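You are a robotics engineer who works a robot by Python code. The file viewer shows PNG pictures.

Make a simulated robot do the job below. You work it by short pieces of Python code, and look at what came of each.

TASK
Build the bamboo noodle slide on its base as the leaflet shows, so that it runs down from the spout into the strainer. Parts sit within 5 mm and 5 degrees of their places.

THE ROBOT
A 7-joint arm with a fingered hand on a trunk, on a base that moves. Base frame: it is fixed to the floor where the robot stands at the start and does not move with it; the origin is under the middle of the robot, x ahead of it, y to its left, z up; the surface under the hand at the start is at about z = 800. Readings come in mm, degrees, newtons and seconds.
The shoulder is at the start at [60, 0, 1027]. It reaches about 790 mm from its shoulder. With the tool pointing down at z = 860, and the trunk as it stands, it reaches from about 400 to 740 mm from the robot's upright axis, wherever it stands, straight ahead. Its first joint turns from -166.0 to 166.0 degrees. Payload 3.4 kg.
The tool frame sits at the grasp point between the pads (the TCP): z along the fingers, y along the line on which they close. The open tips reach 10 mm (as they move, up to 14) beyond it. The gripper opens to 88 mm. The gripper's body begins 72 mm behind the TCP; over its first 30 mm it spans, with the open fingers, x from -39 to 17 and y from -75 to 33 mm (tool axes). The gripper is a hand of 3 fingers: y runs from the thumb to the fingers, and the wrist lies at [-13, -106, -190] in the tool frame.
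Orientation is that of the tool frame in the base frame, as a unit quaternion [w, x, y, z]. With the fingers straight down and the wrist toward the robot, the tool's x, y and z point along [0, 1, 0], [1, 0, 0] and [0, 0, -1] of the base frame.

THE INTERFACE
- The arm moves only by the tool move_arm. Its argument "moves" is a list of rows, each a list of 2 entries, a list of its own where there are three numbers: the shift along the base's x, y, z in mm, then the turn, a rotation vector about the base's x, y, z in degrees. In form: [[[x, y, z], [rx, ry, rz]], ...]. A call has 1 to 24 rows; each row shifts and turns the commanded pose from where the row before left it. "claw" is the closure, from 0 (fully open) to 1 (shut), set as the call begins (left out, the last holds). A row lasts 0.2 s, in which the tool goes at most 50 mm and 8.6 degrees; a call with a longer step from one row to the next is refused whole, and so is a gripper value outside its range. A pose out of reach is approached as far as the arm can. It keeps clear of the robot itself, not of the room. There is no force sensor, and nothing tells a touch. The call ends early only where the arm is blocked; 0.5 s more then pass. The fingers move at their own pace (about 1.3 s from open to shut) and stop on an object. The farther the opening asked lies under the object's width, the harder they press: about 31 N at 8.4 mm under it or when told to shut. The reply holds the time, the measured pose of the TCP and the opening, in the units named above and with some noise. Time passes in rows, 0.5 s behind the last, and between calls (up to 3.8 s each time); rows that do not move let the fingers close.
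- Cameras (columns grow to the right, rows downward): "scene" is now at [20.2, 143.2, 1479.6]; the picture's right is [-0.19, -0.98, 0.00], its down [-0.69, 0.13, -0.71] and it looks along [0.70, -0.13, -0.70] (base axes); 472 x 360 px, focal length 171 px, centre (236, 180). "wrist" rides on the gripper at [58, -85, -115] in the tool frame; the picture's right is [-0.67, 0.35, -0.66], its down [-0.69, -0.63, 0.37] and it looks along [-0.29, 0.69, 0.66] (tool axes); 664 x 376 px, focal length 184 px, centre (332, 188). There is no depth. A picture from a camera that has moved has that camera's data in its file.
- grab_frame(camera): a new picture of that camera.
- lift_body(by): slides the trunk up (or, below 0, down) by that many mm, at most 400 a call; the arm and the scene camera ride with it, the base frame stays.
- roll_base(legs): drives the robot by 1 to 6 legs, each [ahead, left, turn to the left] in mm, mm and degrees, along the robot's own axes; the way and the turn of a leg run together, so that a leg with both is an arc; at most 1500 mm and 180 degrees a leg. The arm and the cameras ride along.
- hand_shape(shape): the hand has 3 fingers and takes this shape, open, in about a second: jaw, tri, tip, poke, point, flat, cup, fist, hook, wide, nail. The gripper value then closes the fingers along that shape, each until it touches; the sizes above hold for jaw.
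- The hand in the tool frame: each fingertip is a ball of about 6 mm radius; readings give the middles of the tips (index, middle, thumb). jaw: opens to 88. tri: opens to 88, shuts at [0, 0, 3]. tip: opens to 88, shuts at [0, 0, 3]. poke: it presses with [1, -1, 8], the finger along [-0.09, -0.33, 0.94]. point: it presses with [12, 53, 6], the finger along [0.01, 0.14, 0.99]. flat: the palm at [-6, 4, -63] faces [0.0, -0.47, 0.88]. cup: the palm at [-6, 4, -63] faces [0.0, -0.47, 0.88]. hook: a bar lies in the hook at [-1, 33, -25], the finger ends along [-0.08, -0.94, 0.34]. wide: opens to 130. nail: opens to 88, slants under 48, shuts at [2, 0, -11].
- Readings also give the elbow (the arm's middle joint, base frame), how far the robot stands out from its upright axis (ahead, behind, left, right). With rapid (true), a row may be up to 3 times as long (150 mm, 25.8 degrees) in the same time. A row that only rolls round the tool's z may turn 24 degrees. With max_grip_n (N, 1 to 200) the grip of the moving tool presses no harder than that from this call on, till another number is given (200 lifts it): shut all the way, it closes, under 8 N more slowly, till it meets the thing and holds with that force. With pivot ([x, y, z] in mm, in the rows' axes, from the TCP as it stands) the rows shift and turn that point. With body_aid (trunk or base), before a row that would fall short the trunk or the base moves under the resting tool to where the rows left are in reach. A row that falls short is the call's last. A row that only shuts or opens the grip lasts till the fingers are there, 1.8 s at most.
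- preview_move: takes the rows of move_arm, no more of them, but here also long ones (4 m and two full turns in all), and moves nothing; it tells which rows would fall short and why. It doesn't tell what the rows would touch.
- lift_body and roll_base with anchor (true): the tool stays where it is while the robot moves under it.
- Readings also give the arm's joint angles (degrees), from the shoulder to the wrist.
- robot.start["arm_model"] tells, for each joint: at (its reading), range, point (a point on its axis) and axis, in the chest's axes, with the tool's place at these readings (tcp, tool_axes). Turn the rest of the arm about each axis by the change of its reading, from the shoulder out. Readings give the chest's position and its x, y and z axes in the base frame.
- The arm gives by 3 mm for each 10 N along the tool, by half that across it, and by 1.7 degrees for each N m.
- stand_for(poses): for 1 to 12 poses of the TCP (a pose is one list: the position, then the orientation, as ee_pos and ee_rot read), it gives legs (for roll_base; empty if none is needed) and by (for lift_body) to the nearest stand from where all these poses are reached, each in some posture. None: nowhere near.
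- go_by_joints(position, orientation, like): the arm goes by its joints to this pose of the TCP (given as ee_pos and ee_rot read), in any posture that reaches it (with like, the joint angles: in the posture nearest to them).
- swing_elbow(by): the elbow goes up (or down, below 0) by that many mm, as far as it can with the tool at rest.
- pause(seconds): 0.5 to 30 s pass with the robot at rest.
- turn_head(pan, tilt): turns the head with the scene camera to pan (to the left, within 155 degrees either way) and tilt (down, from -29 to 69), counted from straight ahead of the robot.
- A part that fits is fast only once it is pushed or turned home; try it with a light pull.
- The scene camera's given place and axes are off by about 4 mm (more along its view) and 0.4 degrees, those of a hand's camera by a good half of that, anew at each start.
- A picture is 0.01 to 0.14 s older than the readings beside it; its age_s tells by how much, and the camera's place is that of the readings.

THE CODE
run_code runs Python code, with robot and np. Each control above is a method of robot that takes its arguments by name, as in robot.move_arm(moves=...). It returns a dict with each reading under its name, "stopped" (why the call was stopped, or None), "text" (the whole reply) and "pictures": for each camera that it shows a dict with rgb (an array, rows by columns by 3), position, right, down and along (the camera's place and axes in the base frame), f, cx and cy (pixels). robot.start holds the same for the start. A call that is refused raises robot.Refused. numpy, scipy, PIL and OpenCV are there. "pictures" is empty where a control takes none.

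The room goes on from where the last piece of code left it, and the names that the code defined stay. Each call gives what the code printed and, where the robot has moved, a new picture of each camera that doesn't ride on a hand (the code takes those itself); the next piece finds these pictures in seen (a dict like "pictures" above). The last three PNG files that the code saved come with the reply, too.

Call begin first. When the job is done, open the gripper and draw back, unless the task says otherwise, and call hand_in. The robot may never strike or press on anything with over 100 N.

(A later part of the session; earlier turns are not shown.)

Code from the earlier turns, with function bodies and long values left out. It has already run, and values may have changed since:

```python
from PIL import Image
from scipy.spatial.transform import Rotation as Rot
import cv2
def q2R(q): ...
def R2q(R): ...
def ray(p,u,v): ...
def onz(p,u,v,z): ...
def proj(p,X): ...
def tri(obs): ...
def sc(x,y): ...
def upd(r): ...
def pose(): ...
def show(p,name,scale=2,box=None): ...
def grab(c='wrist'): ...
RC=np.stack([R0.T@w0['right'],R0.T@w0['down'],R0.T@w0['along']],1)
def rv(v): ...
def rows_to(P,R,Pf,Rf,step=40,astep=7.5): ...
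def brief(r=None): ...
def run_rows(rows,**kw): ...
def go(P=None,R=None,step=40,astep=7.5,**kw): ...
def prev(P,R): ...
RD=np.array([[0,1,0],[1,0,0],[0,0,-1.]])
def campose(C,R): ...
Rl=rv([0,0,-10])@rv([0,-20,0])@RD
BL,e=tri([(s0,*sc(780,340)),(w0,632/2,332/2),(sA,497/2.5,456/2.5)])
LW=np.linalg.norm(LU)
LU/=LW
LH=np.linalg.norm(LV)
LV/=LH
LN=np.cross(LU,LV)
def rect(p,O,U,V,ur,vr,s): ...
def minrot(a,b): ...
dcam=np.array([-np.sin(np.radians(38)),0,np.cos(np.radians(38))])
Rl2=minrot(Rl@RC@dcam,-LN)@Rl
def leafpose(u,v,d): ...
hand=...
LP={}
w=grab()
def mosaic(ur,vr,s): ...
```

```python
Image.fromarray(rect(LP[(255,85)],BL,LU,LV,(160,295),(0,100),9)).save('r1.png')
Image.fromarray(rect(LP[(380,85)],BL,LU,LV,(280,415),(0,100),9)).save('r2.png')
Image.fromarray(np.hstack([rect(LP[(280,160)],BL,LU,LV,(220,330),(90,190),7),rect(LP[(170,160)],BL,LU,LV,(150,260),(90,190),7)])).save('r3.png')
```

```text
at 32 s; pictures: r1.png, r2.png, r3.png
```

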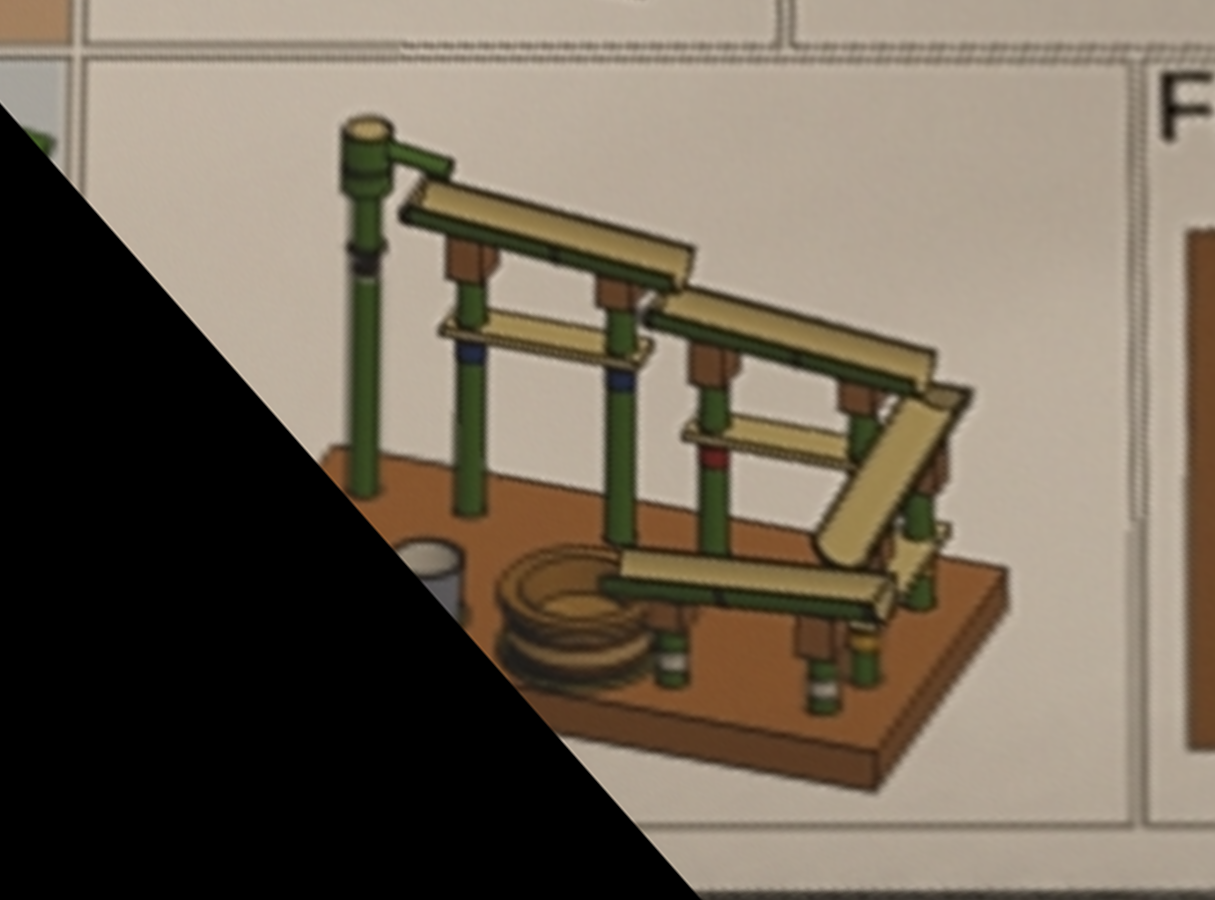

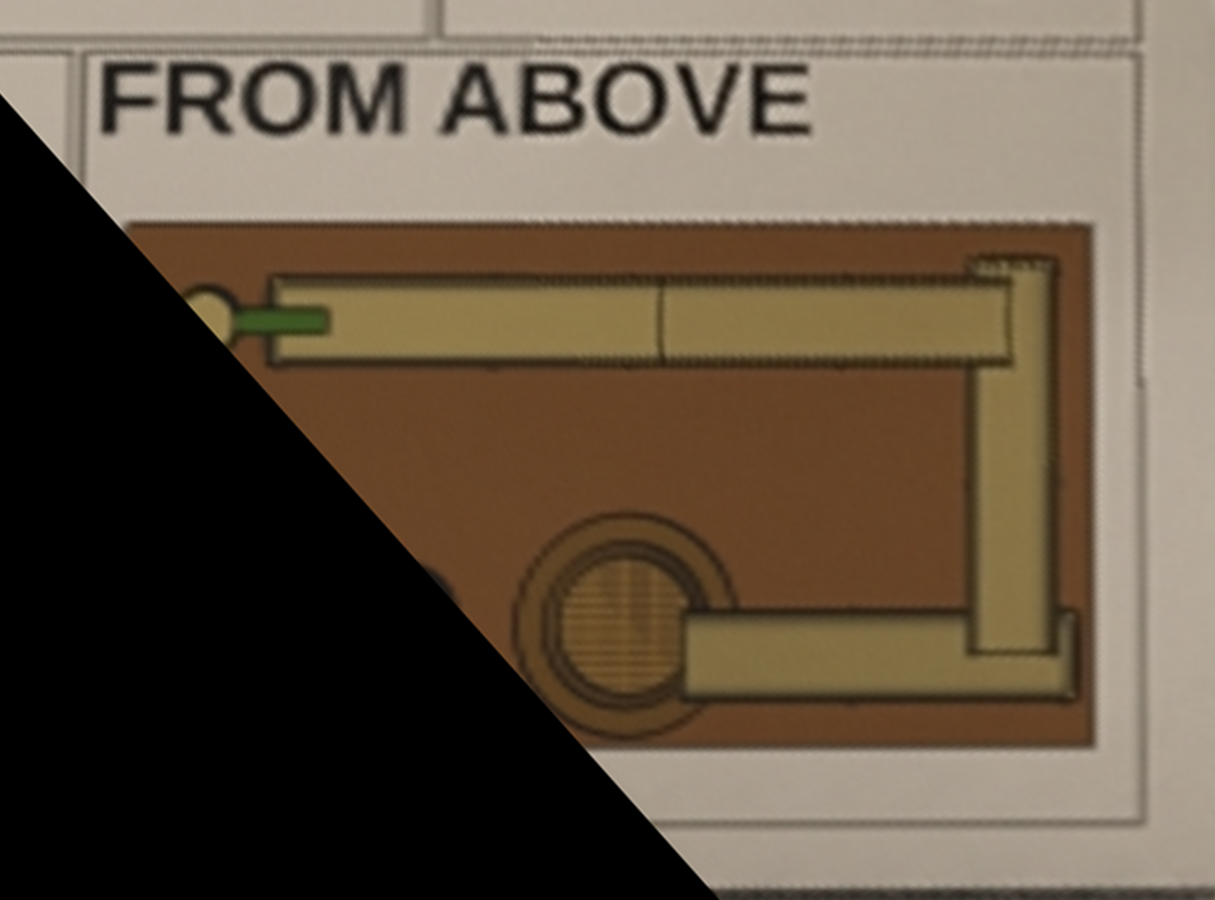

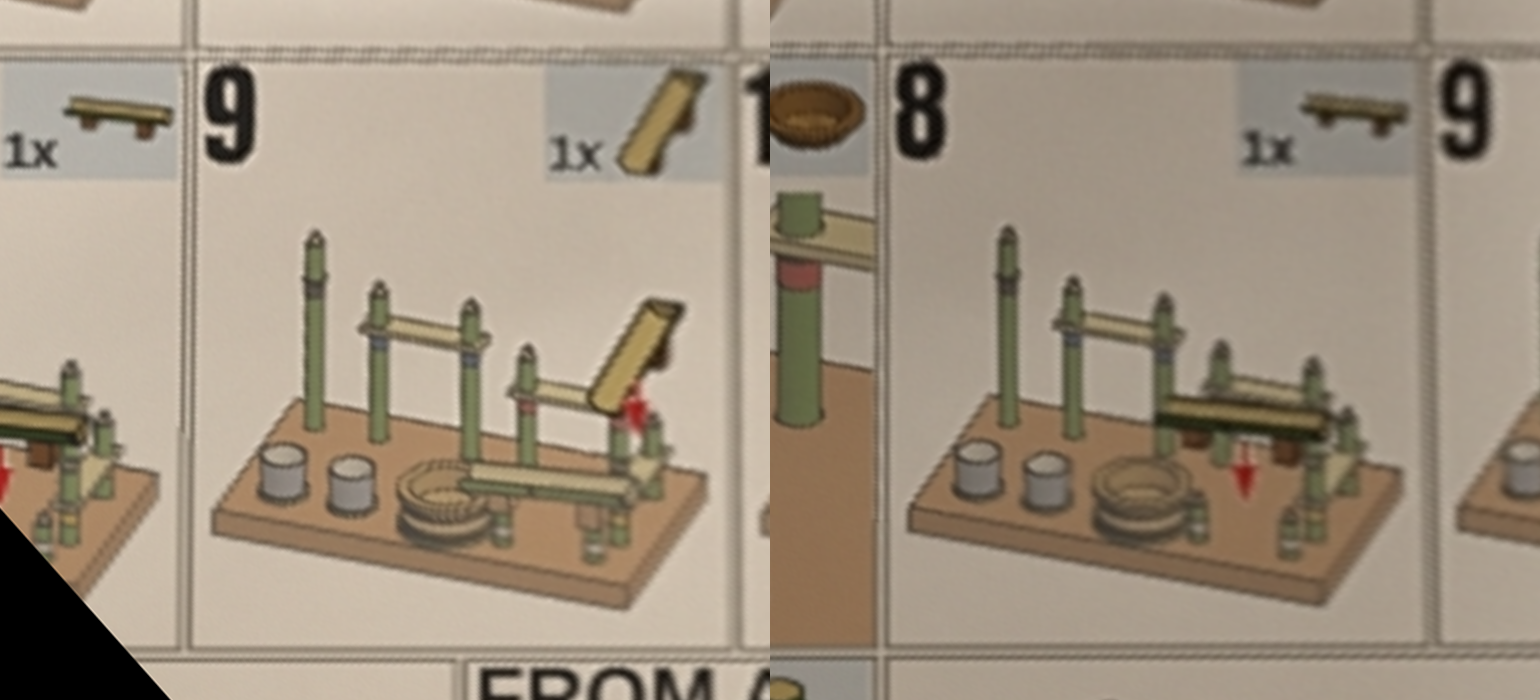

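```python
def Rz(a): return rv([0,0,a])
go([640,-330,1050],Rz(-7)@RD); 
go([600,-300,960],Rz(-7)@RD); brief()
w=grab(); show(w,'w.png',2)
EX=np.array([1.,0,0]);EY=np.array([0,1.,0])
def top(p,xr,yr,z,s,grid=50):
    # image up = +x, left = +y
    im=rect(p,np.array([0,0,z],float),-EY,EX,(-yr[1],-yr[0]),xr,s).copy()
    if grid:
        for x in np.arange(np.ceil(xr[0]/grid)*grid,xr[1],grid):
            v=int(round((xr[1]-x)*s)); cv2.line(im,(0,v),(12,v),(255,0,255),1); cv2.putText(im,str(int(x)),(14,v+4),0,0.4,(255,0,255),1)
        for y in np.arange(np.ceil(yr[0]/grid)*grid,yr[1],grid):
            u=int(round((yr[1]-y)*s)); cv2.line(im,(u,0),(u,12),(255,0,255),1); cv2.putText(im,str(int(y)),(u-12,24),0,0.4,(255,0,255),1)
    return im
def save(im,n): Image.fromarray(im).save(n)
save(top(w,(400,850),(-600,0),840,2),'r.png')
```

```text
go err [2.4 3.4 0. ] 0.2
t 35.4 pos [ 602.4 -296.6  960. ] q [-0.001, 0.749, 0.662, -0.001] w 80.5 J [-102.5   22.4  -99.8  124.8   39.6   26.   -21.1] elb [ 218.7 -223.2 1269.8] base [134.9, -315.4, -6.7] chestz 1027.8
at 35 s; pictures: scene, w.png, r.png
```

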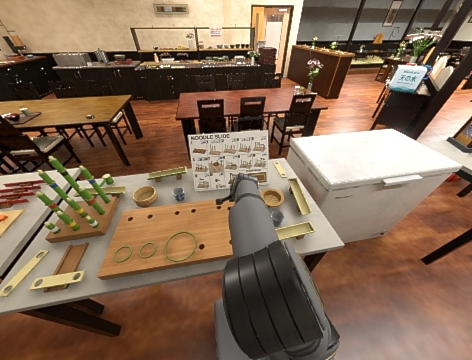

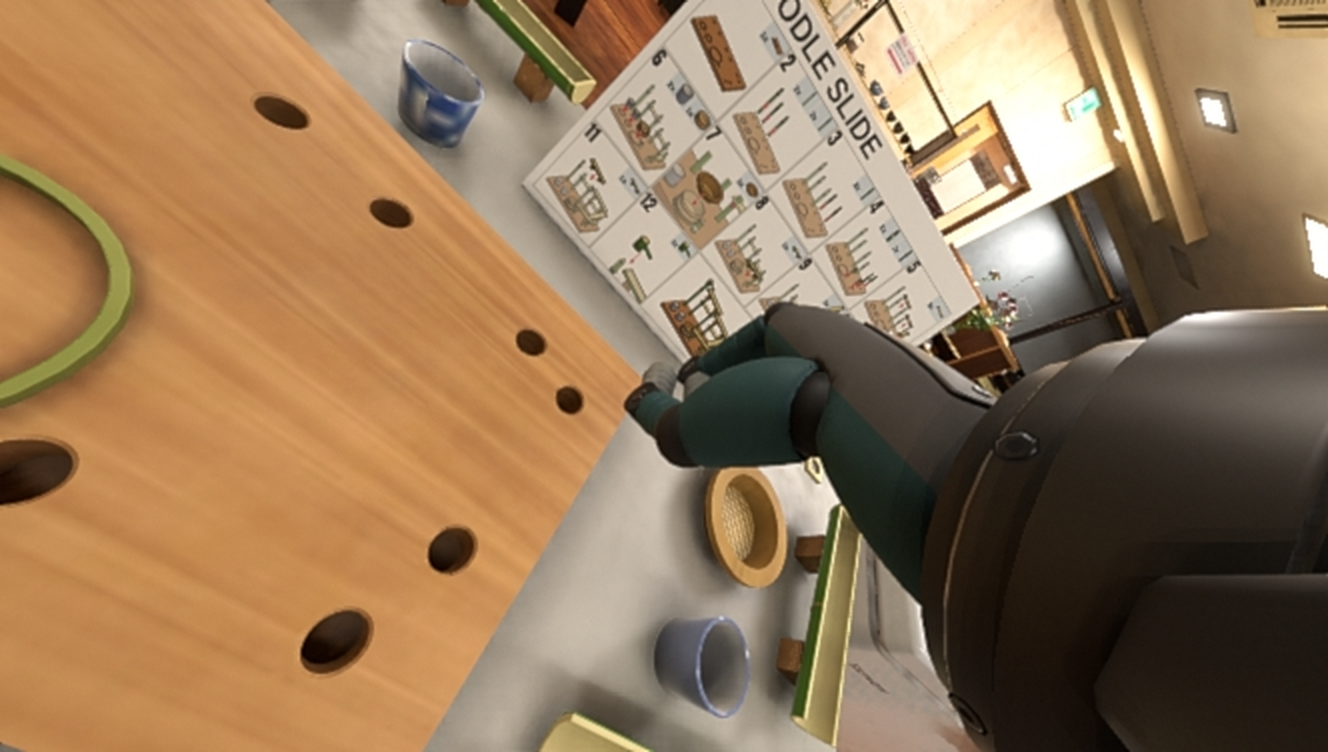

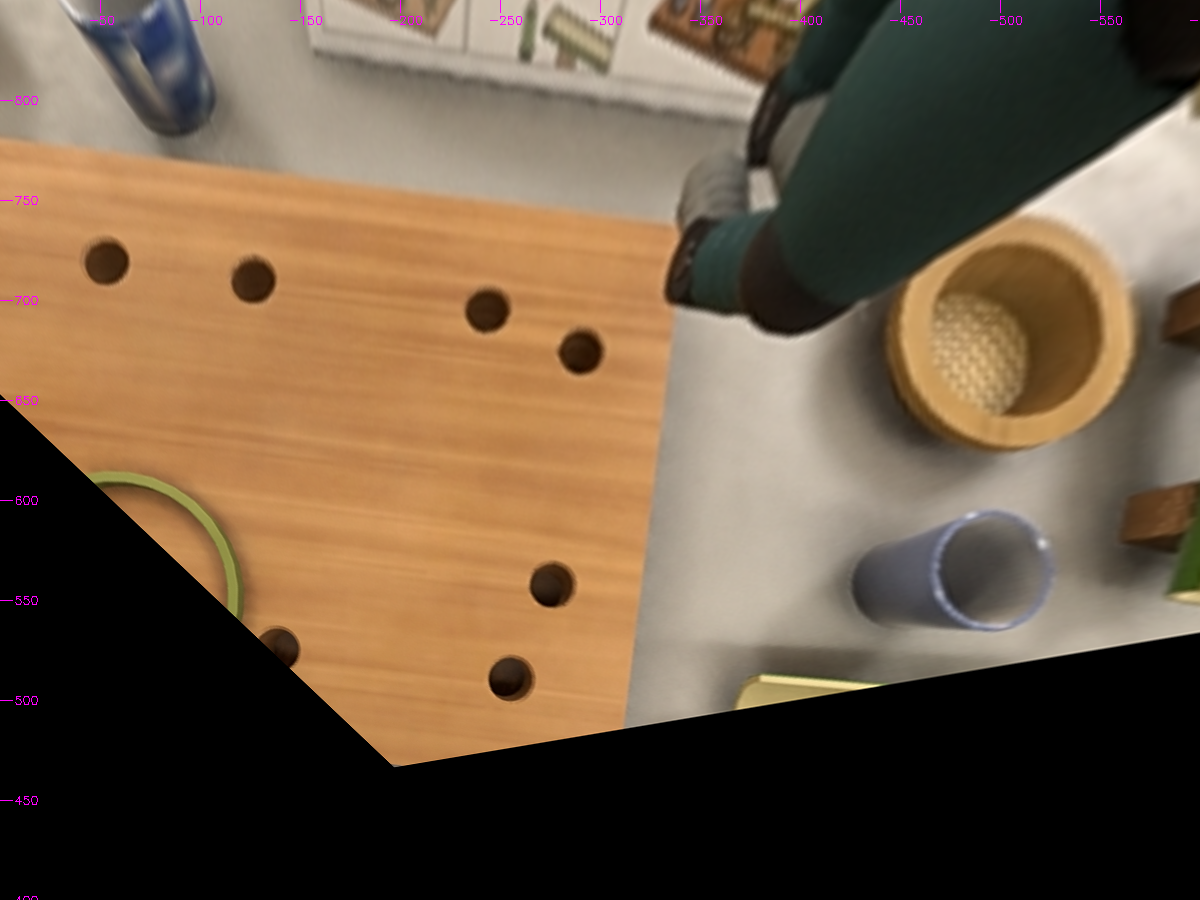

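```python
def settle(t=0.5): return upd(robot.pause(seconds=t))
for i in range(4):
    r=settle(); print(r['ee_pos'],r['ee_rot']); w=grab(); print(w['position'],np.round(w['along'],4).tolist())
CAL=[]
def shot(lst=None):
    r=settle(); w=grab(); w['P'],w['R']=pose(); w['J']=r['joint angles']; w['base']=r['robot x, y, heading']
    if lst is not None: lst.append(w)
    return w
for P,yaw,pit in [((600,-300,960),-7,0),((640,-330,910),-7,0),((700,-330,930),-7,10),((700,-230,930),20,0),((620,-230,1000),45,0),((620,-250,900),45,0),((620,-330,950),-40,0),((660,-200,960),-7,0),((650,-120,1000),10,-15),((660,-100,930),30,0),((600,-200,1050),0,15)]:
    R=Rz(yaw)@rv([0,pit,0])@RD
    go(P,R); w=shot(CAL); print(w['P']-P)
brief()
ims=[cv2.resize(w['rgb'],None,fx=0.6,fy=0.6) for w in CAL]; ims+= [ims[0]*0]*(12-len(ims))
save(np.vstack([np.hstack(ims[i:i+3]) for i in range(0,12,3)]),'r.png')
```

```text
[602.6, -296.4, 960.0] [-0.001, 0.749, 0.662, 0.0]
[ 525.  -228.5 1075.9] [0.6545, -0.3654, -0.6619]
[602.6, -296.4, 960.0] [-0.001, 0.749, 0.662, 0.0]
[ 524.9 -228.5 1075.9] [0.6545, -0.3653, -0.662]
[602.6, -296.4, 960.0] [-0.001, 0.749, 0.662, 0.0]
[ 524.9 -228.5 1075.9] [0.6545, -0.3653, -0.662]
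[602.6, -296.5, 960.0] [-0.001, 0.749, 0.662, 0.0]
[ 524.9 -228.5 1075.9] [0.6545, -0.3654, -0.662]
[-0.4  0.4  0.3]
[-1.  -0.7  0.1]
[-1.1  0.1 -0.5]
[-0.7  0.3  0.5]
[0.2 0.8 1.2]
[ 1.1 -1.5 -1.8]
[-0.8 -0.7 -0.5]
[ 1.7  2.2 -0.4]
[-1.3 -0.9  0.4]
[ 0.3 -0.2  1.4]
[2.6 0.3 0.2]
t 59.1 pos [ 602.6 -199.7 1050.2] q [-0.092, 0.702, 0.7, -0.093] w 80.5 J [-87.2  16.4 -74.4  94.4  14.1  59.4   5.1] elb [ 235.5 -246.4 1275.6] base [134.9, -315.4, -6.7] chestz 1026.6
at 59 s; pictures: scene, r.png
```

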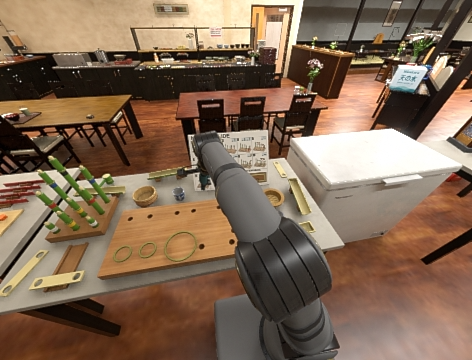

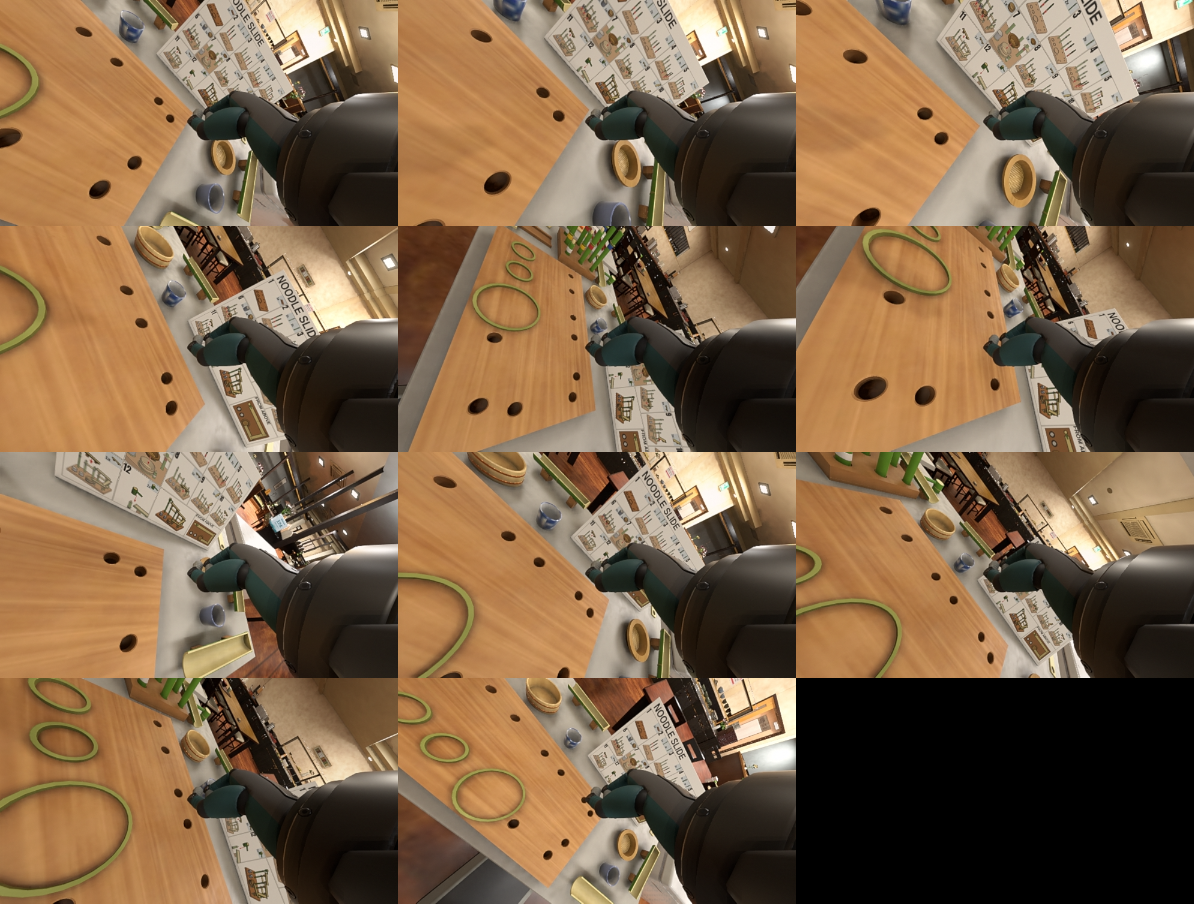

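```python
H0={1:(742,152),2:(731,65),3:(719,-53),4:(710,-127),5:(695,-244),6:(674,-290),7:(558,-276),8:(511,-255),9:(526,-138)}
def patch(p,c,z,h=20,s=6):
    return rect(p,np.array([c[0],c[1],z],float),-EY,EX,(-h+0.5/s,h),(-h,h-0.5/s),s)
rows=[]
for k in [0,2,4,5,7,10]:
    rows.append(np.hstack([patch(CAL[k],H0[i],840,20,4) for i in H0]))
save(np.vstack(rows),'r.png')
```

```text
at 59 s; pictures: r.png
```

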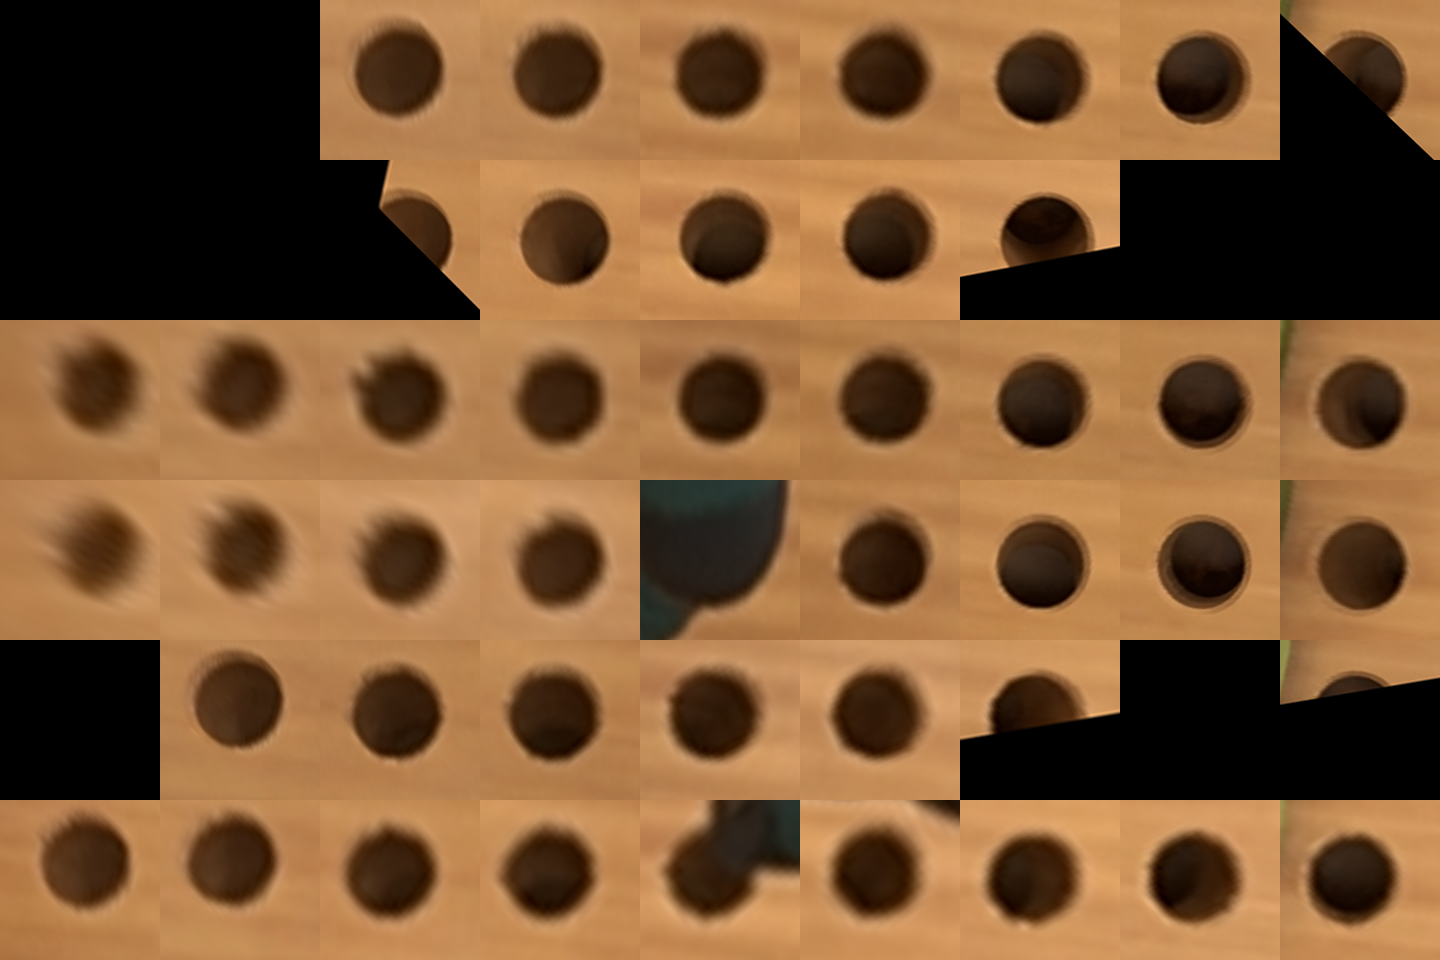

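```python
from scipy.optimize import least_squares
from scipy import ndimage as ndi
def findhole(p,c,z,h=20,s=6,rng=(9,12.5)):
    im=patch(p,c,z,h,s).astype(float); g=im[...,0]
    uv=proj(p,np.array([[c[0]+dx,c[1]+dy,z] for dx in(-14,0,14) for dy in(-14,0,14)]))
    H,W=p['rgb'].shape[:2]
    if uv.min()<0 or uv[:,0].max()>W or uv[:,1].max()>H: return None
    n=g.shape[0]; yy,xx=np.mgrid[:n,:g.shape[1]]; rr=np.hypot(yy-n/2,xx-n/2)/s
    bg=np.median(g[(rr>14)&(rr<18)]); fg=np.percentile(g[rr<7],70)
    if bg-fg<40: return None
    m=ndi.binary_fill_holes(g<(bg+fg)/2); l,k=ndi.label(m); i=l[n//2,n//2]
    if i==0: return None
    m=l==i
    cs=max(cv2.findContours(m.astype(np.uint8),cv2.RETR_EXTERNAL,cv2.CHAIN_APPROX_NONE)[0],key=len)[:,0,:].astype(float)
    cy,cx=ndi.center_of_mass(m); d=np.hypot(cs[:,0]-cx,cs[:,1]-cy)/s; rad=np.sqrt(m.sum()/np.pi)/s
    if d.std()>0.6 or not rng[0]<rad<rng[1]: return None
    X=np.array([c[0]+h-0.5/s-cy/s, c[1]+h-0.5/s-cx/s, z])
    return X,rad
OBS=[]
for k,p in enumerate(CAL):
    for i in H0:
        f=findhole(p,H0[i],840)
        if f: OBS.append((k,i,proj(p,f[0]),f[1]))
print(len(OBS),np.mean([o[3] for o in OBS]))
def camR(p): return np.stack([p['right'],p['down'],p['along']],1)
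def corr(p,x):
    R=camR(p); q=dict(p); R2=R@rv(x[3:6])
    q['position']=p['position']+R@x[:3]; q['right'],q['down'],q['along']=R2.T; q['f']=p['f']*(1+x[6]); return q
def res(x,usef=1):
    out=[]; xx=x[:7].copy(); xx[6]*=usef
    qs=[corr(p,xx) for p in CAL]
    for k,i,uv,_ in OBS:
        X=np.array([x[8+2*(i-1)],x[9+2*(i-1)],x[7]])
        out+=list(proj(qs[k],X)-uv)
    return np.r_[out,x[:3]/3*0.3,x[3:6]/0.3*0.3,x[6]*30]
x0=np.r_[np.zeros(7),840,np.array([H0[i] for i in H0]).ravel()]
print('rms0',np.sqrt(np.mean(res(x0)**2)))
for uf in(1,0):
    sol=least_squares(res,x0,args=(uf,)); x=sol.x
    print(np.round(x[:8],3).tolist(),'rms',np.sqrt(np.mean(sol.fun**2)))
    print(x[8:].reshape(-1,2).T)
rr=sol.fun[:2*len(OBS)].reshape(-1,2)
for k in range(len(CAL)): print(k,np.round(rr[[o[0]==k for o in OBS]].mean(0),2).tolist(),np.round(rr[[o[0]==k for o in OBS]].std(0),2).tolist())
```

```text
61 11.028256452771982
rms0 1.329142295148514
[0.031, -0.023, 0.077, -0.251, 0.109, -0.005, -0.002, 836.937] rms 0.4205817245958345
[[ 747.6  737.   721.8  711.6  696.7  675.4  557.1  510.   525.1]
 [ 150.2   66.   -52.4 -126.8 -245.5 -292.9 -277.5 -256.2 -137.4]]
[0.108, -0.067, -0.191, -0.261, 0.092, -0.003, -0.0, 836.933] rms 0.4216644636219876
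[[ 747.7  737.1  721.8  711.6  696.7  675.5  557.1  510.   525.2]
 [ 150.    66.   -52.5 -126.8 -245.5 -292.9 -277.5 -256.2 -137.4]]
0 [-0.51, 0.52] [0.29, 0.11]
1 [0.41, -0.3] [0.28, 0.41]
2 [0.45, -1.01] [0.1, 0.18]
3 [0.18, -0.08] [0.15, 0.34]
4 [-0.32, -0.44] [0.17, 0.15]
5 [-0.26, 0.29] [0.3, 0.15]
6 [-0.77, 0.43] [0.01, 0.11]
7 [0.06, 0.21] [0.17, 0.13]
8 [0.6, -0.02] [0.16, 0.18]
9 [-0.02, -0.15] [0.12, 0.29]
10 [0.24, 0.31] [0.1, 0.14]
at 59 s; pictures: none, as the robot has not moved
```

```python
XC=x[:7].copy(); XC[6]=0; HZ=x[7]; HB={i+1:x[8+2*i:10+2*i].copy() for i in range(9)}
def grab(c='wrist'):
    p=robot.grab_frame(camera=c)['pictures'][c]
    return corr(p,XC) if c=='wrist' else p
sB=grab('scene')
go([590,-330,1100],Rz(-7)@RD)
r=upd(robot.roll_base(legs=[[-25,500,0]])); brief(); print(r['stands out'])
r=upd(robot.turn_head(pan=0,tilt=50))
sC=grab('scene'); show(sC,'a.png',2.5)
w=shot(); show(w,'w.png',2); wr0=w
```

```text
go err [-1.8 -1.2 -3.1] 0.3
t 63.8 pos [ 620.7  175.2 1098.3] q [0.0, 0.747, 0.665, 0.001] w 80.5 J [-126.2   20.4 -133.2  109.1   22.9   49.   -13.4] elb [ 212.1  258.5 1280.9] base [162.1, 190.2, -6.4] chestz 1027.0
[490.0, 269.0, 274.0, 271.0]
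at 65 s; pictures: scene, a.png, w.png
```

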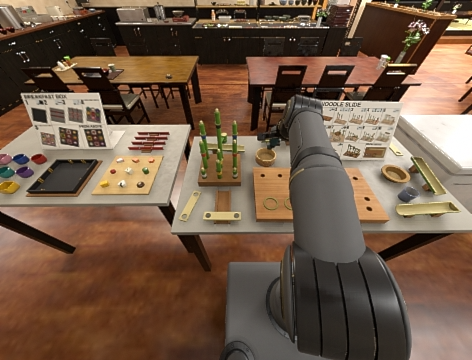

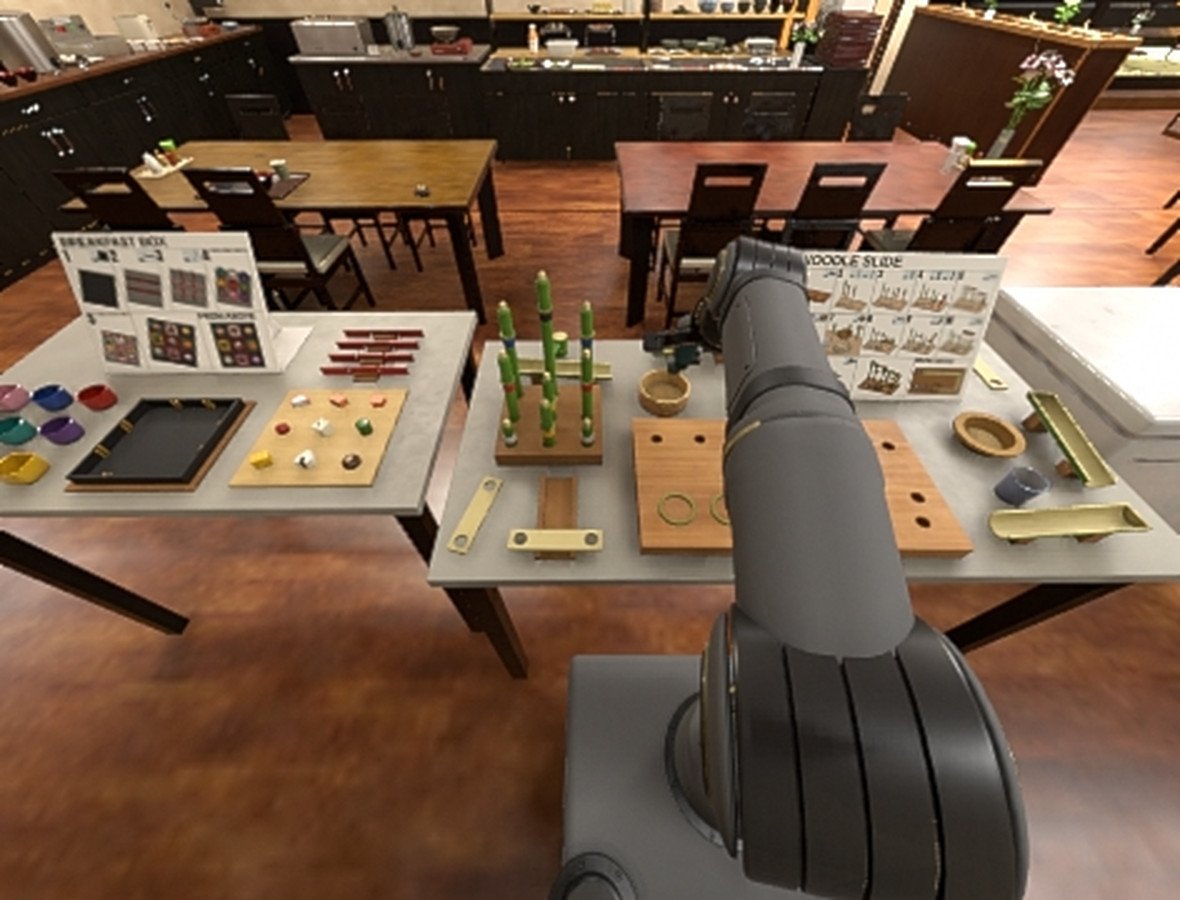

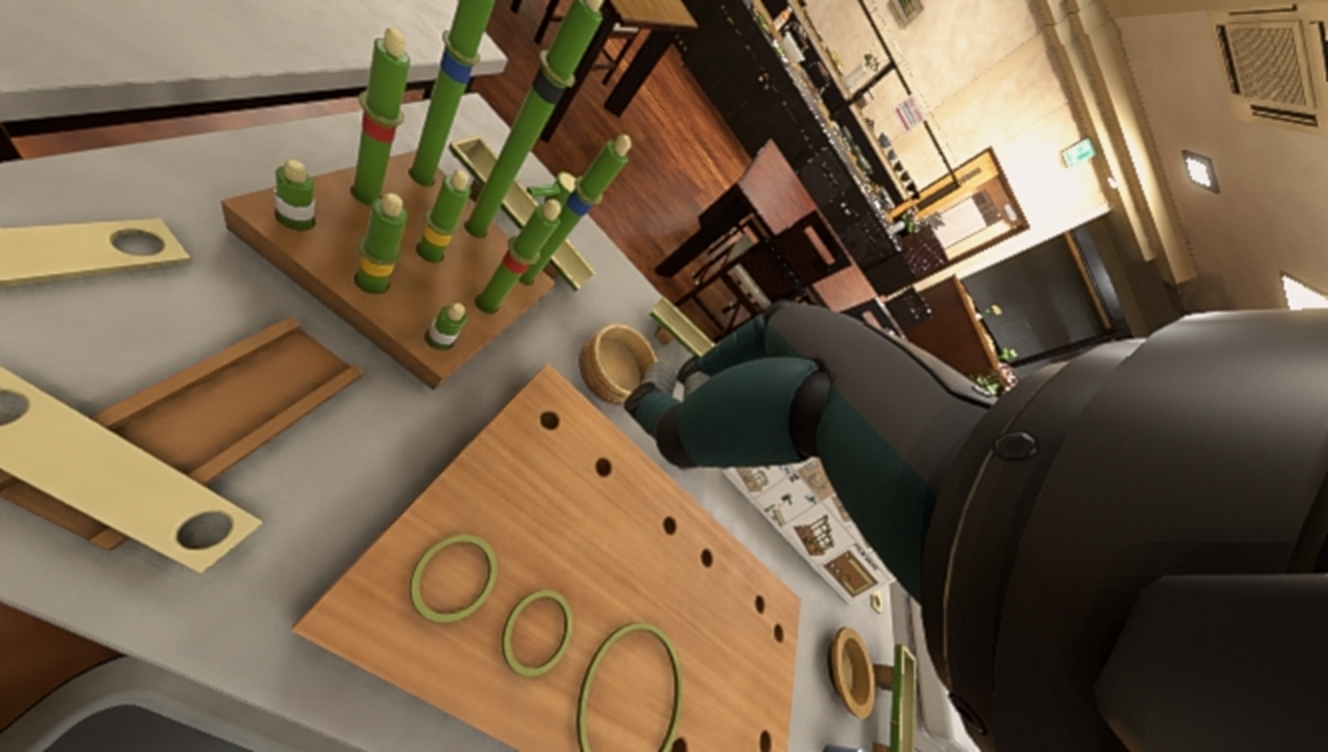

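```python
def holes(p,ids=None,HH=None):
    HH=HH or HB; out={}
    for i in ids or HH:
        f=findhole(p,HH[i],HZ)
        if f: out[i]=f[0][:2]
    return out
print({i:v-HB[i] for i,v in holes(wr0).items()})
RK=[wr0]
for P,yaw in [((640,280,1130),0),((640,400,1130),-15),((700,170,1130),40)]:
    go(P,Rz(yaw)@RD); w=shot(RK)
    print({i:v-HB[i] for i,v in holes(w).items()})
brief()
for k in (1,2,3): show(RK[k],f'w{k}.png',3,(0,0,400,376))
```

```text
{1: array([-0.4,  1.8]), 2: array([-0.5,  1.2]), 3: array([-0.9,  0.8]), 4: array([-0.4,  0.5]), 5: array([-0.4,  0.2]), 6: array([-0.6, -0.3])}
{1: array([-2. ,  1.7]), 2: array([-2. ,  1.2]), 3: array([-2.3,  0.7]), 4: array([-1.6,  0.4]), 5: array([-1.5, -0.2]), 6: array([-1.7, -0.7])}
{1: array([-1.7,  1. ]), 2: array([-2. ,  0.8]), 3: array([-2.3, -0.1]), 4: array([-1.7, -0.1]), 5: array([-1.9, -1.2]), 6: array([-2.4, -2.1]), 7: array([-3.5, -2.6]), 9: array([-3.3, -1.3])}
go err [ 1.6 -3.7 -0.7] 0.1
{1: array([-1.9,  2.5]), 2: array([-2.2,  2.2])}
t 71.8 pos [ 701.6  166.1 1129. ] q [0.001, 0.422, 0.906, -0.001] w 80.5 J [-33.8  24.3 -58.3  70.8  54.6  80.6 -67.9] elb [ 348.   211.6 1258.3] base [162.1, 190.0, -6.4] chestz 1027.2
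at 72 s; pictures: scene, w1.png, w2.png, w3.png
```

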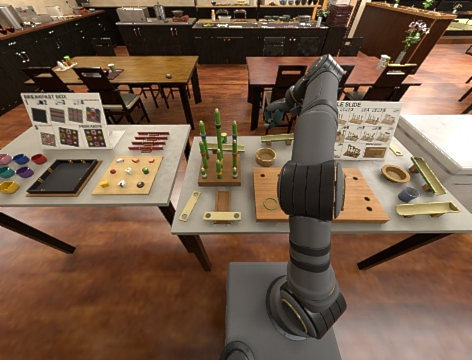

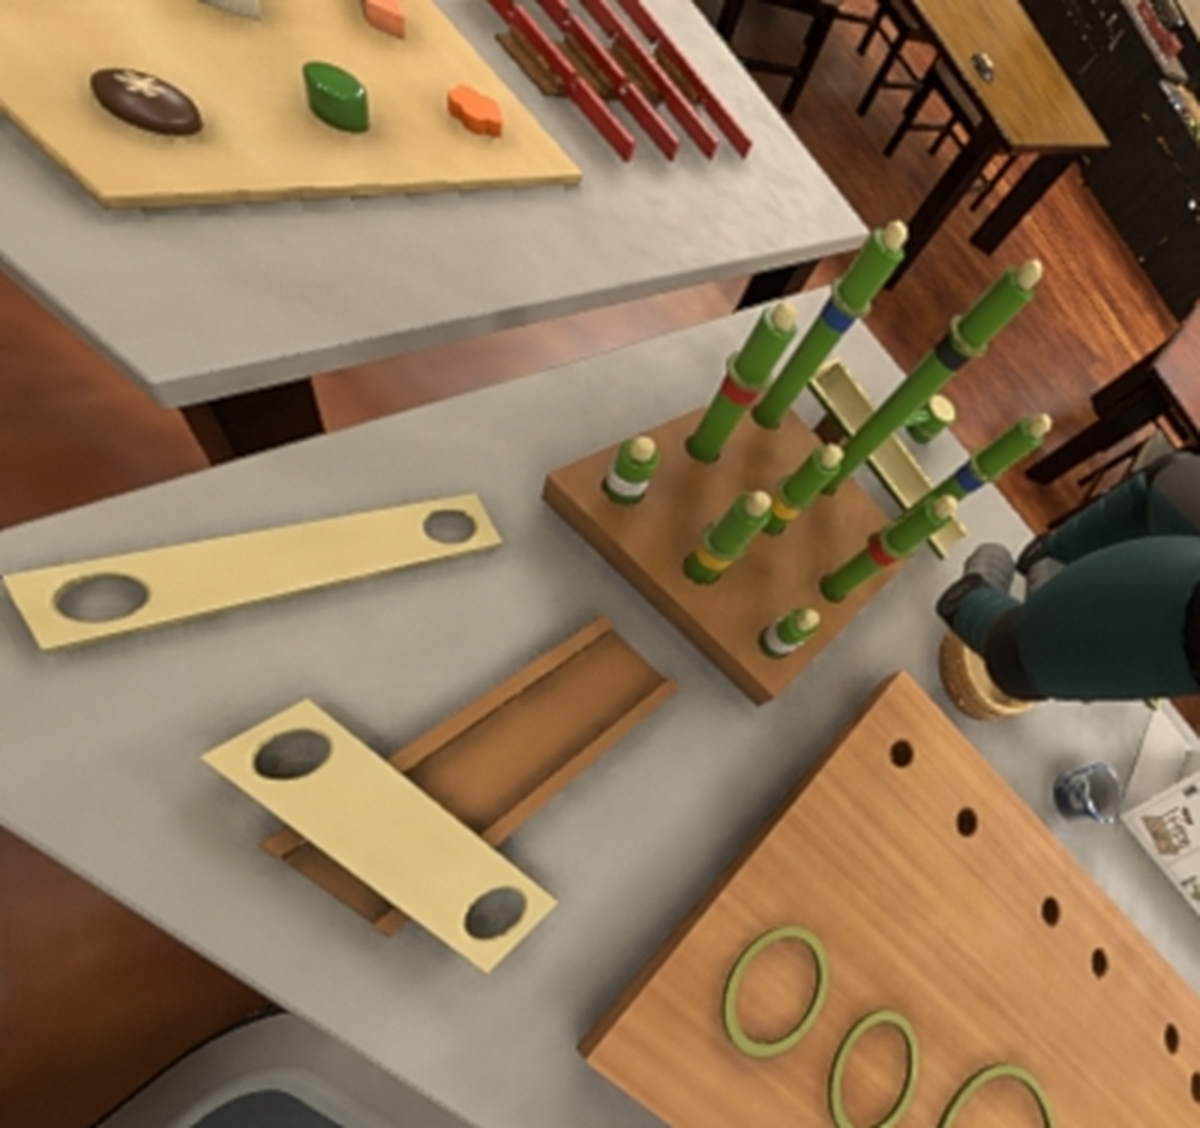

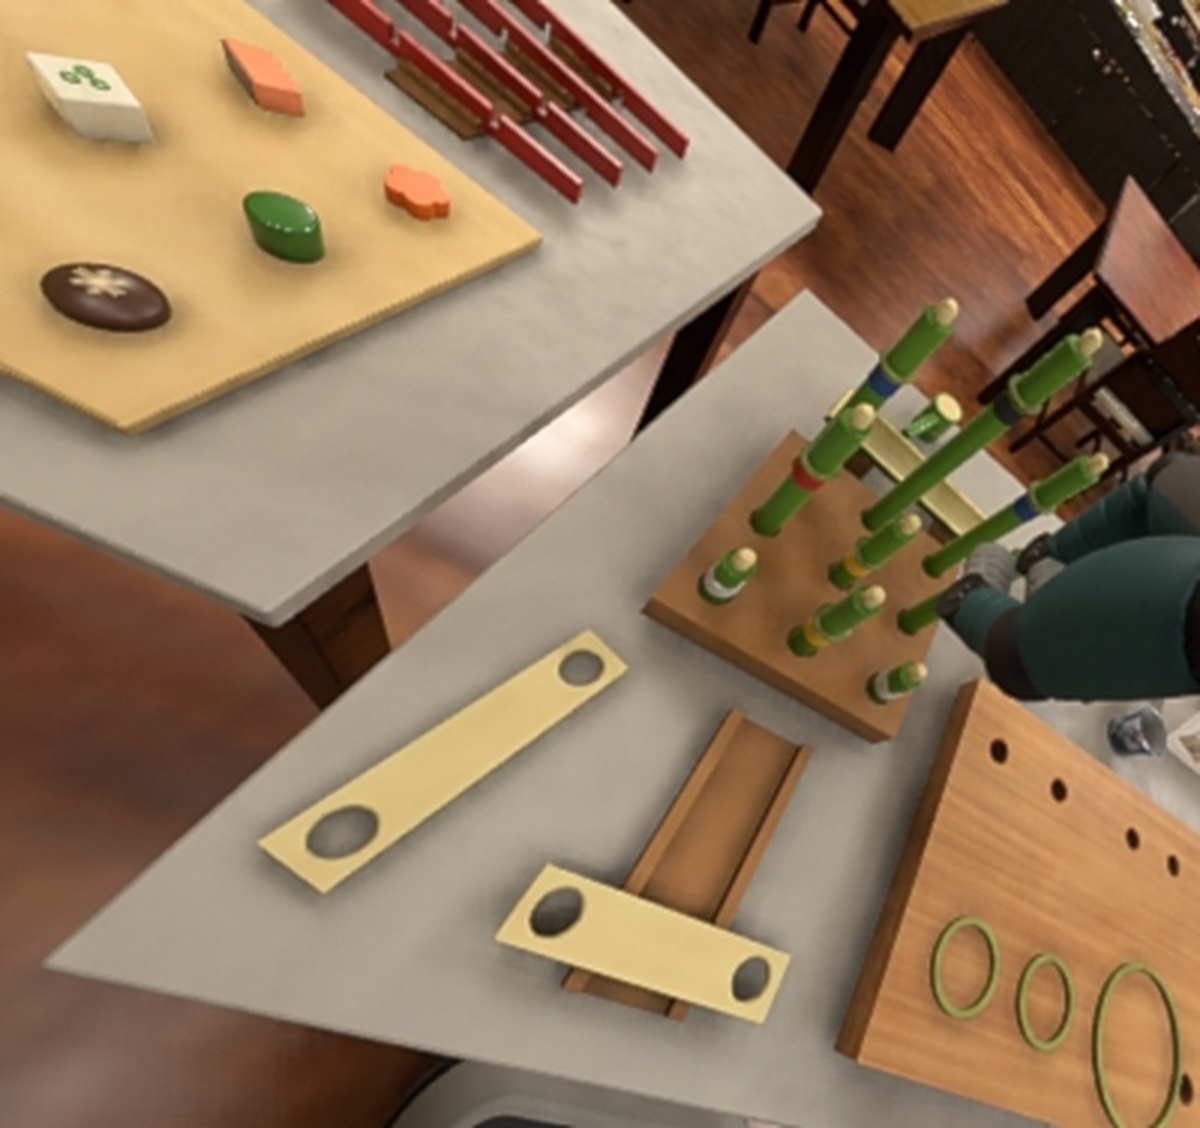

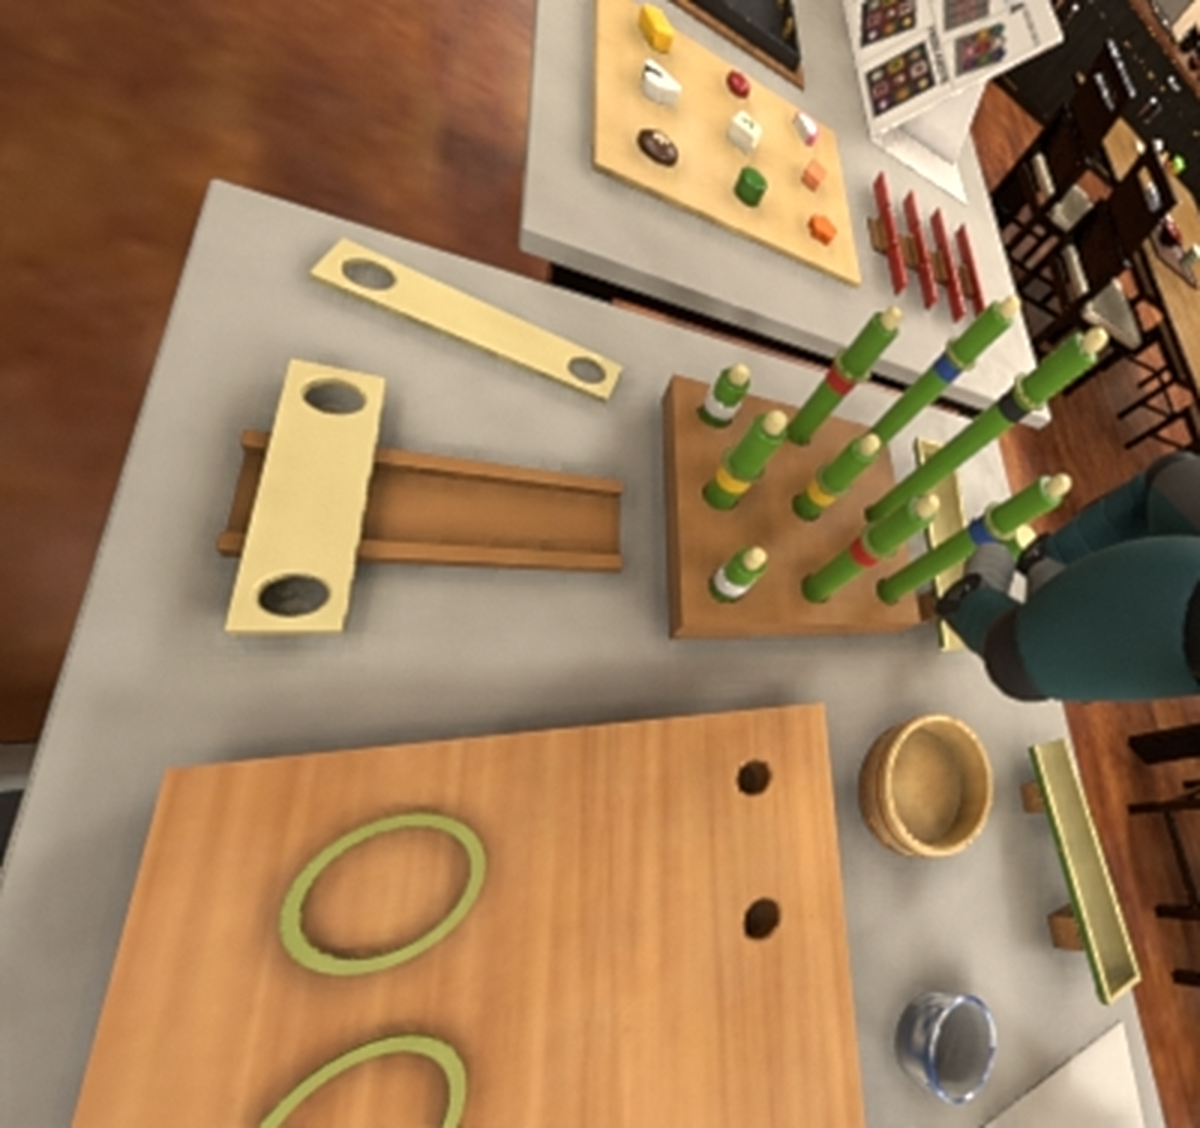

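```python
def T3(*uvs,ps=None,s=3):
    ps=ps or RK[1:]
    X,e=tri([(p,uv[0]/s,uv[1]/s) for p,uv in zip(ps,uvs) if uv is not None]); return X,np.abs(e).max()
tips=dict(K=[(1033,268),(1093,338),(1098,335)],BL=[(897,230),(948,307),(1011,303)],BR=[(1043,421),(1101,461),(1062,482)],RL=[(786,311),(865,413),(893,314)],RR=[(947,504),None,(929,502)],YB=[(833,453),(912,522),(871,441)],YF=[(759,501),(875,595),(777,420)],WL=[(644,446),(745,556),(740,373)],WR=[(809,617),(917,671),(757,555)])
TIP={}
for k,v in tips.items(): X,e=T3(*v); TIP[k]=X; print(k,X,e)
print('rack FL top',T3((549,474),(652,596),(674,376)))
print('rack FR top',T3((773,697),(890,737),(682,638)))
print('rack FR bot',T3((759,704),(874,742),(671,636)))
print('table FL',T3(None,(45,964),(215,179)))
print('board FL',T3((592,1060),(858,1059),(167,770)))
print('board BL',T3((903,670),(984,679),(824,704)))
print('tieA holes',T3((101,597),(342,831),(368,273)),T3((449,525),(580,667),(587,370)))
print('tieB holes',T3((292,753),(556,911),(334,396)),T3((495,912),(751,977),(293,594)))
print('spout',T3((939,409),(948,407),None))
```

```text
K [ 897.1  350.1 1110.5] 0.4
BL [ 905.6  424.1 1053.8] 0.3
BR [ 889.2  275.5 1054.7] 0.2
RL [ 835.4  431.1 1002.7] 0.5
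RR [ 818.8  283.2 1002.5] 0.2
YB [827.2 357.1 951.3] 0.4
YF [759.  364.6 949.8] 0.4
WL [767.7 438.7 897.3] 0.6
WR [751.4 291.2 897.5] 0.3
rack FL top (array([741.6, 470.8, 837.7]), np.float64(0.2))
rack FR top (array([722.1, 260.5, 822.5]), np.float64(0.8))
rack FR bot (array([718.1, 265.2, 808.3]), np.float64(0.2))
table FL (array([518.9, 578.6, 805.3]), np.float64(0.3))
board FL (array([519.7, 226.2, 840.8]), np.float64(1.5))
board BL (array([802.9, 189.7, 842.5]), np.float64(0.5))
tieA holes (array([579. , 528. , 811.5]), np.float64(0.7)) (array([689.6, 482.8, 810.3]), np.float64(0.3))
tieB holes (array([564.5, 426. , 822.6]), np.float64(0.6)) (array([550. , 307.1, 823. ]), np.float64(0.9))
spout (array([1082.8,  321.3,  853.4]), np.float64(0.4))
at 72 s; pictures: none, as the robot has not moved
```

```python
go([650,200,1150],Rz(-7)@RD)
r=upd(robot.roll_base(legs=[[62,85,0]])); brief()
r=upd(robot.lift_body(by=70)); brief()
r=upd(robot.hand_shape(shape='jaw'))
Z=[[0,0,0],[0,0,0]]
def grip(c,n=None,rows=1):
    kw={} if n is None else dict(max_grip_n=n)
    r=upd(robot.move_arm(moves=[Z]*rows,claw=c,**kw)); return r
ims=[]
for c_ in (0.0,0.45,0.77):
    r=grip(c_); print(c_,r['grip_width'],r['fingertips']); ims.append(grab()['rgb'][60:330,200:560])
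save(cv2.resize(np.hstack(ims),None,fx=1.5,fy=1.5),'r.png')
for d in ([0.5,0,0],[0.5,0,0],[-0.5,0,0],[-0.5,0,0],[0,1,0],[0,-1,0],[0,0,-2],[0,0,2]):
    P,_=pose(); upd(robot.move_arm(moves=[[d,[0,0,0]]])); P1,_=pose(); settle(); print(d,P1-P,pose()[0]-P)
for k in('K','BL'):
    for yaw in(-7,10): print(k,yaw,prev(TIP[k]+[0,0,45],Rz(yaw)@RD)[:150])
```

```text
t 75.2 pos [ 718.6  279.  1149.7] q [-0.001, 0.748, 0.663, 0.001] w 80.5 J [-70.4 -10.3 -53.1  92.6 -20.3  58.5  20.6] elb [ 309.   228.2 1287.1] base [237.0, 270.1, -6.5] chestz 1026.4
t 76.6 pos [ 718.1  278.7 1219.1] q [-0.001, 0.748, 0.663, 0.001] w 80.5 J [-69.7 -10.2 -52.5  92.7 -20.2  58.5  20.6] elb [ 307.4  228.4 1355.2] base [236.9, 270.0, -6.5] chestz 1096.7
0.0 79.9 [[5.5, 48.6, 1.5], [-8.9, 50.4, 2.6], [-0.5, -50.6, 0.9]]
0.45 47.7 [[5.4, 29.9, 3.7], [-9.0, 29.8, 3.6], [0.3, -29.8, 3.7]]
0.77 17.0 [[4.9, 16.0, 2.5], [-9.0, 15.9, 4.1], [0.3, -16.4, 3.2]]
[0.5, 0, 0] [0. 0. 0.] [0. 0. 0.]
[0.5, 0, 0] [ 0.6 -0.4 -0.2] [-0.2  0.  -0.8]
[-0.5, 0, 0] [ 0.   0.  -0.1] [ 0.   0.  -0.1]
[-0.5, 0, 0] [-0.4 -0.1 -0.1] [0.5 1.1 0.1]
[0, 1, 0] [ 0.4 -1.3  0.1] [ 0.6 -1.2  0.1]
[0, -1, 0] [ 0.2 -0.5  0.3] [ 0.2 -0.6  0.2]
[0, 0, -2] [-1.   1.5 -2.1] [-0.9  1.6 -2.3]
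[0, 0, 2] [ 0.1 -1.8 -0.1] [ 0.1 -1.8  0. ]
K -7 every row is in reach
fingertips at the last pose, as now bent (base frame): [[913.0, 354.0, 1154.0], [912.0, 340.0, 1153.0], [881.0, 353.0, 1154.0]]
K 10 every row is in reach
fingertips at the last pose, as now bent (base frame): [[912.0, 359.0, 1154.0], [914.0, 345.0, 1153.0], [881.0, 348.0, 1154.0]]
BL -7 every row is in reach
fingertips at the last pose, as now bent (base frame): [[922.0, 428.0, 1097.0], [920.0, 414.0, 1096.0], [890.0, 427.0, 1097.0]]
BL 10 every row is in reach
fingertips at the last pose, as now bent (base frame): [[920.0, 433.0, 1097.0], [923.0, 419.0, 1096.0], [890.0, 422.0, 1097.0]]
at 91 s; pictures: scene, r.png
```

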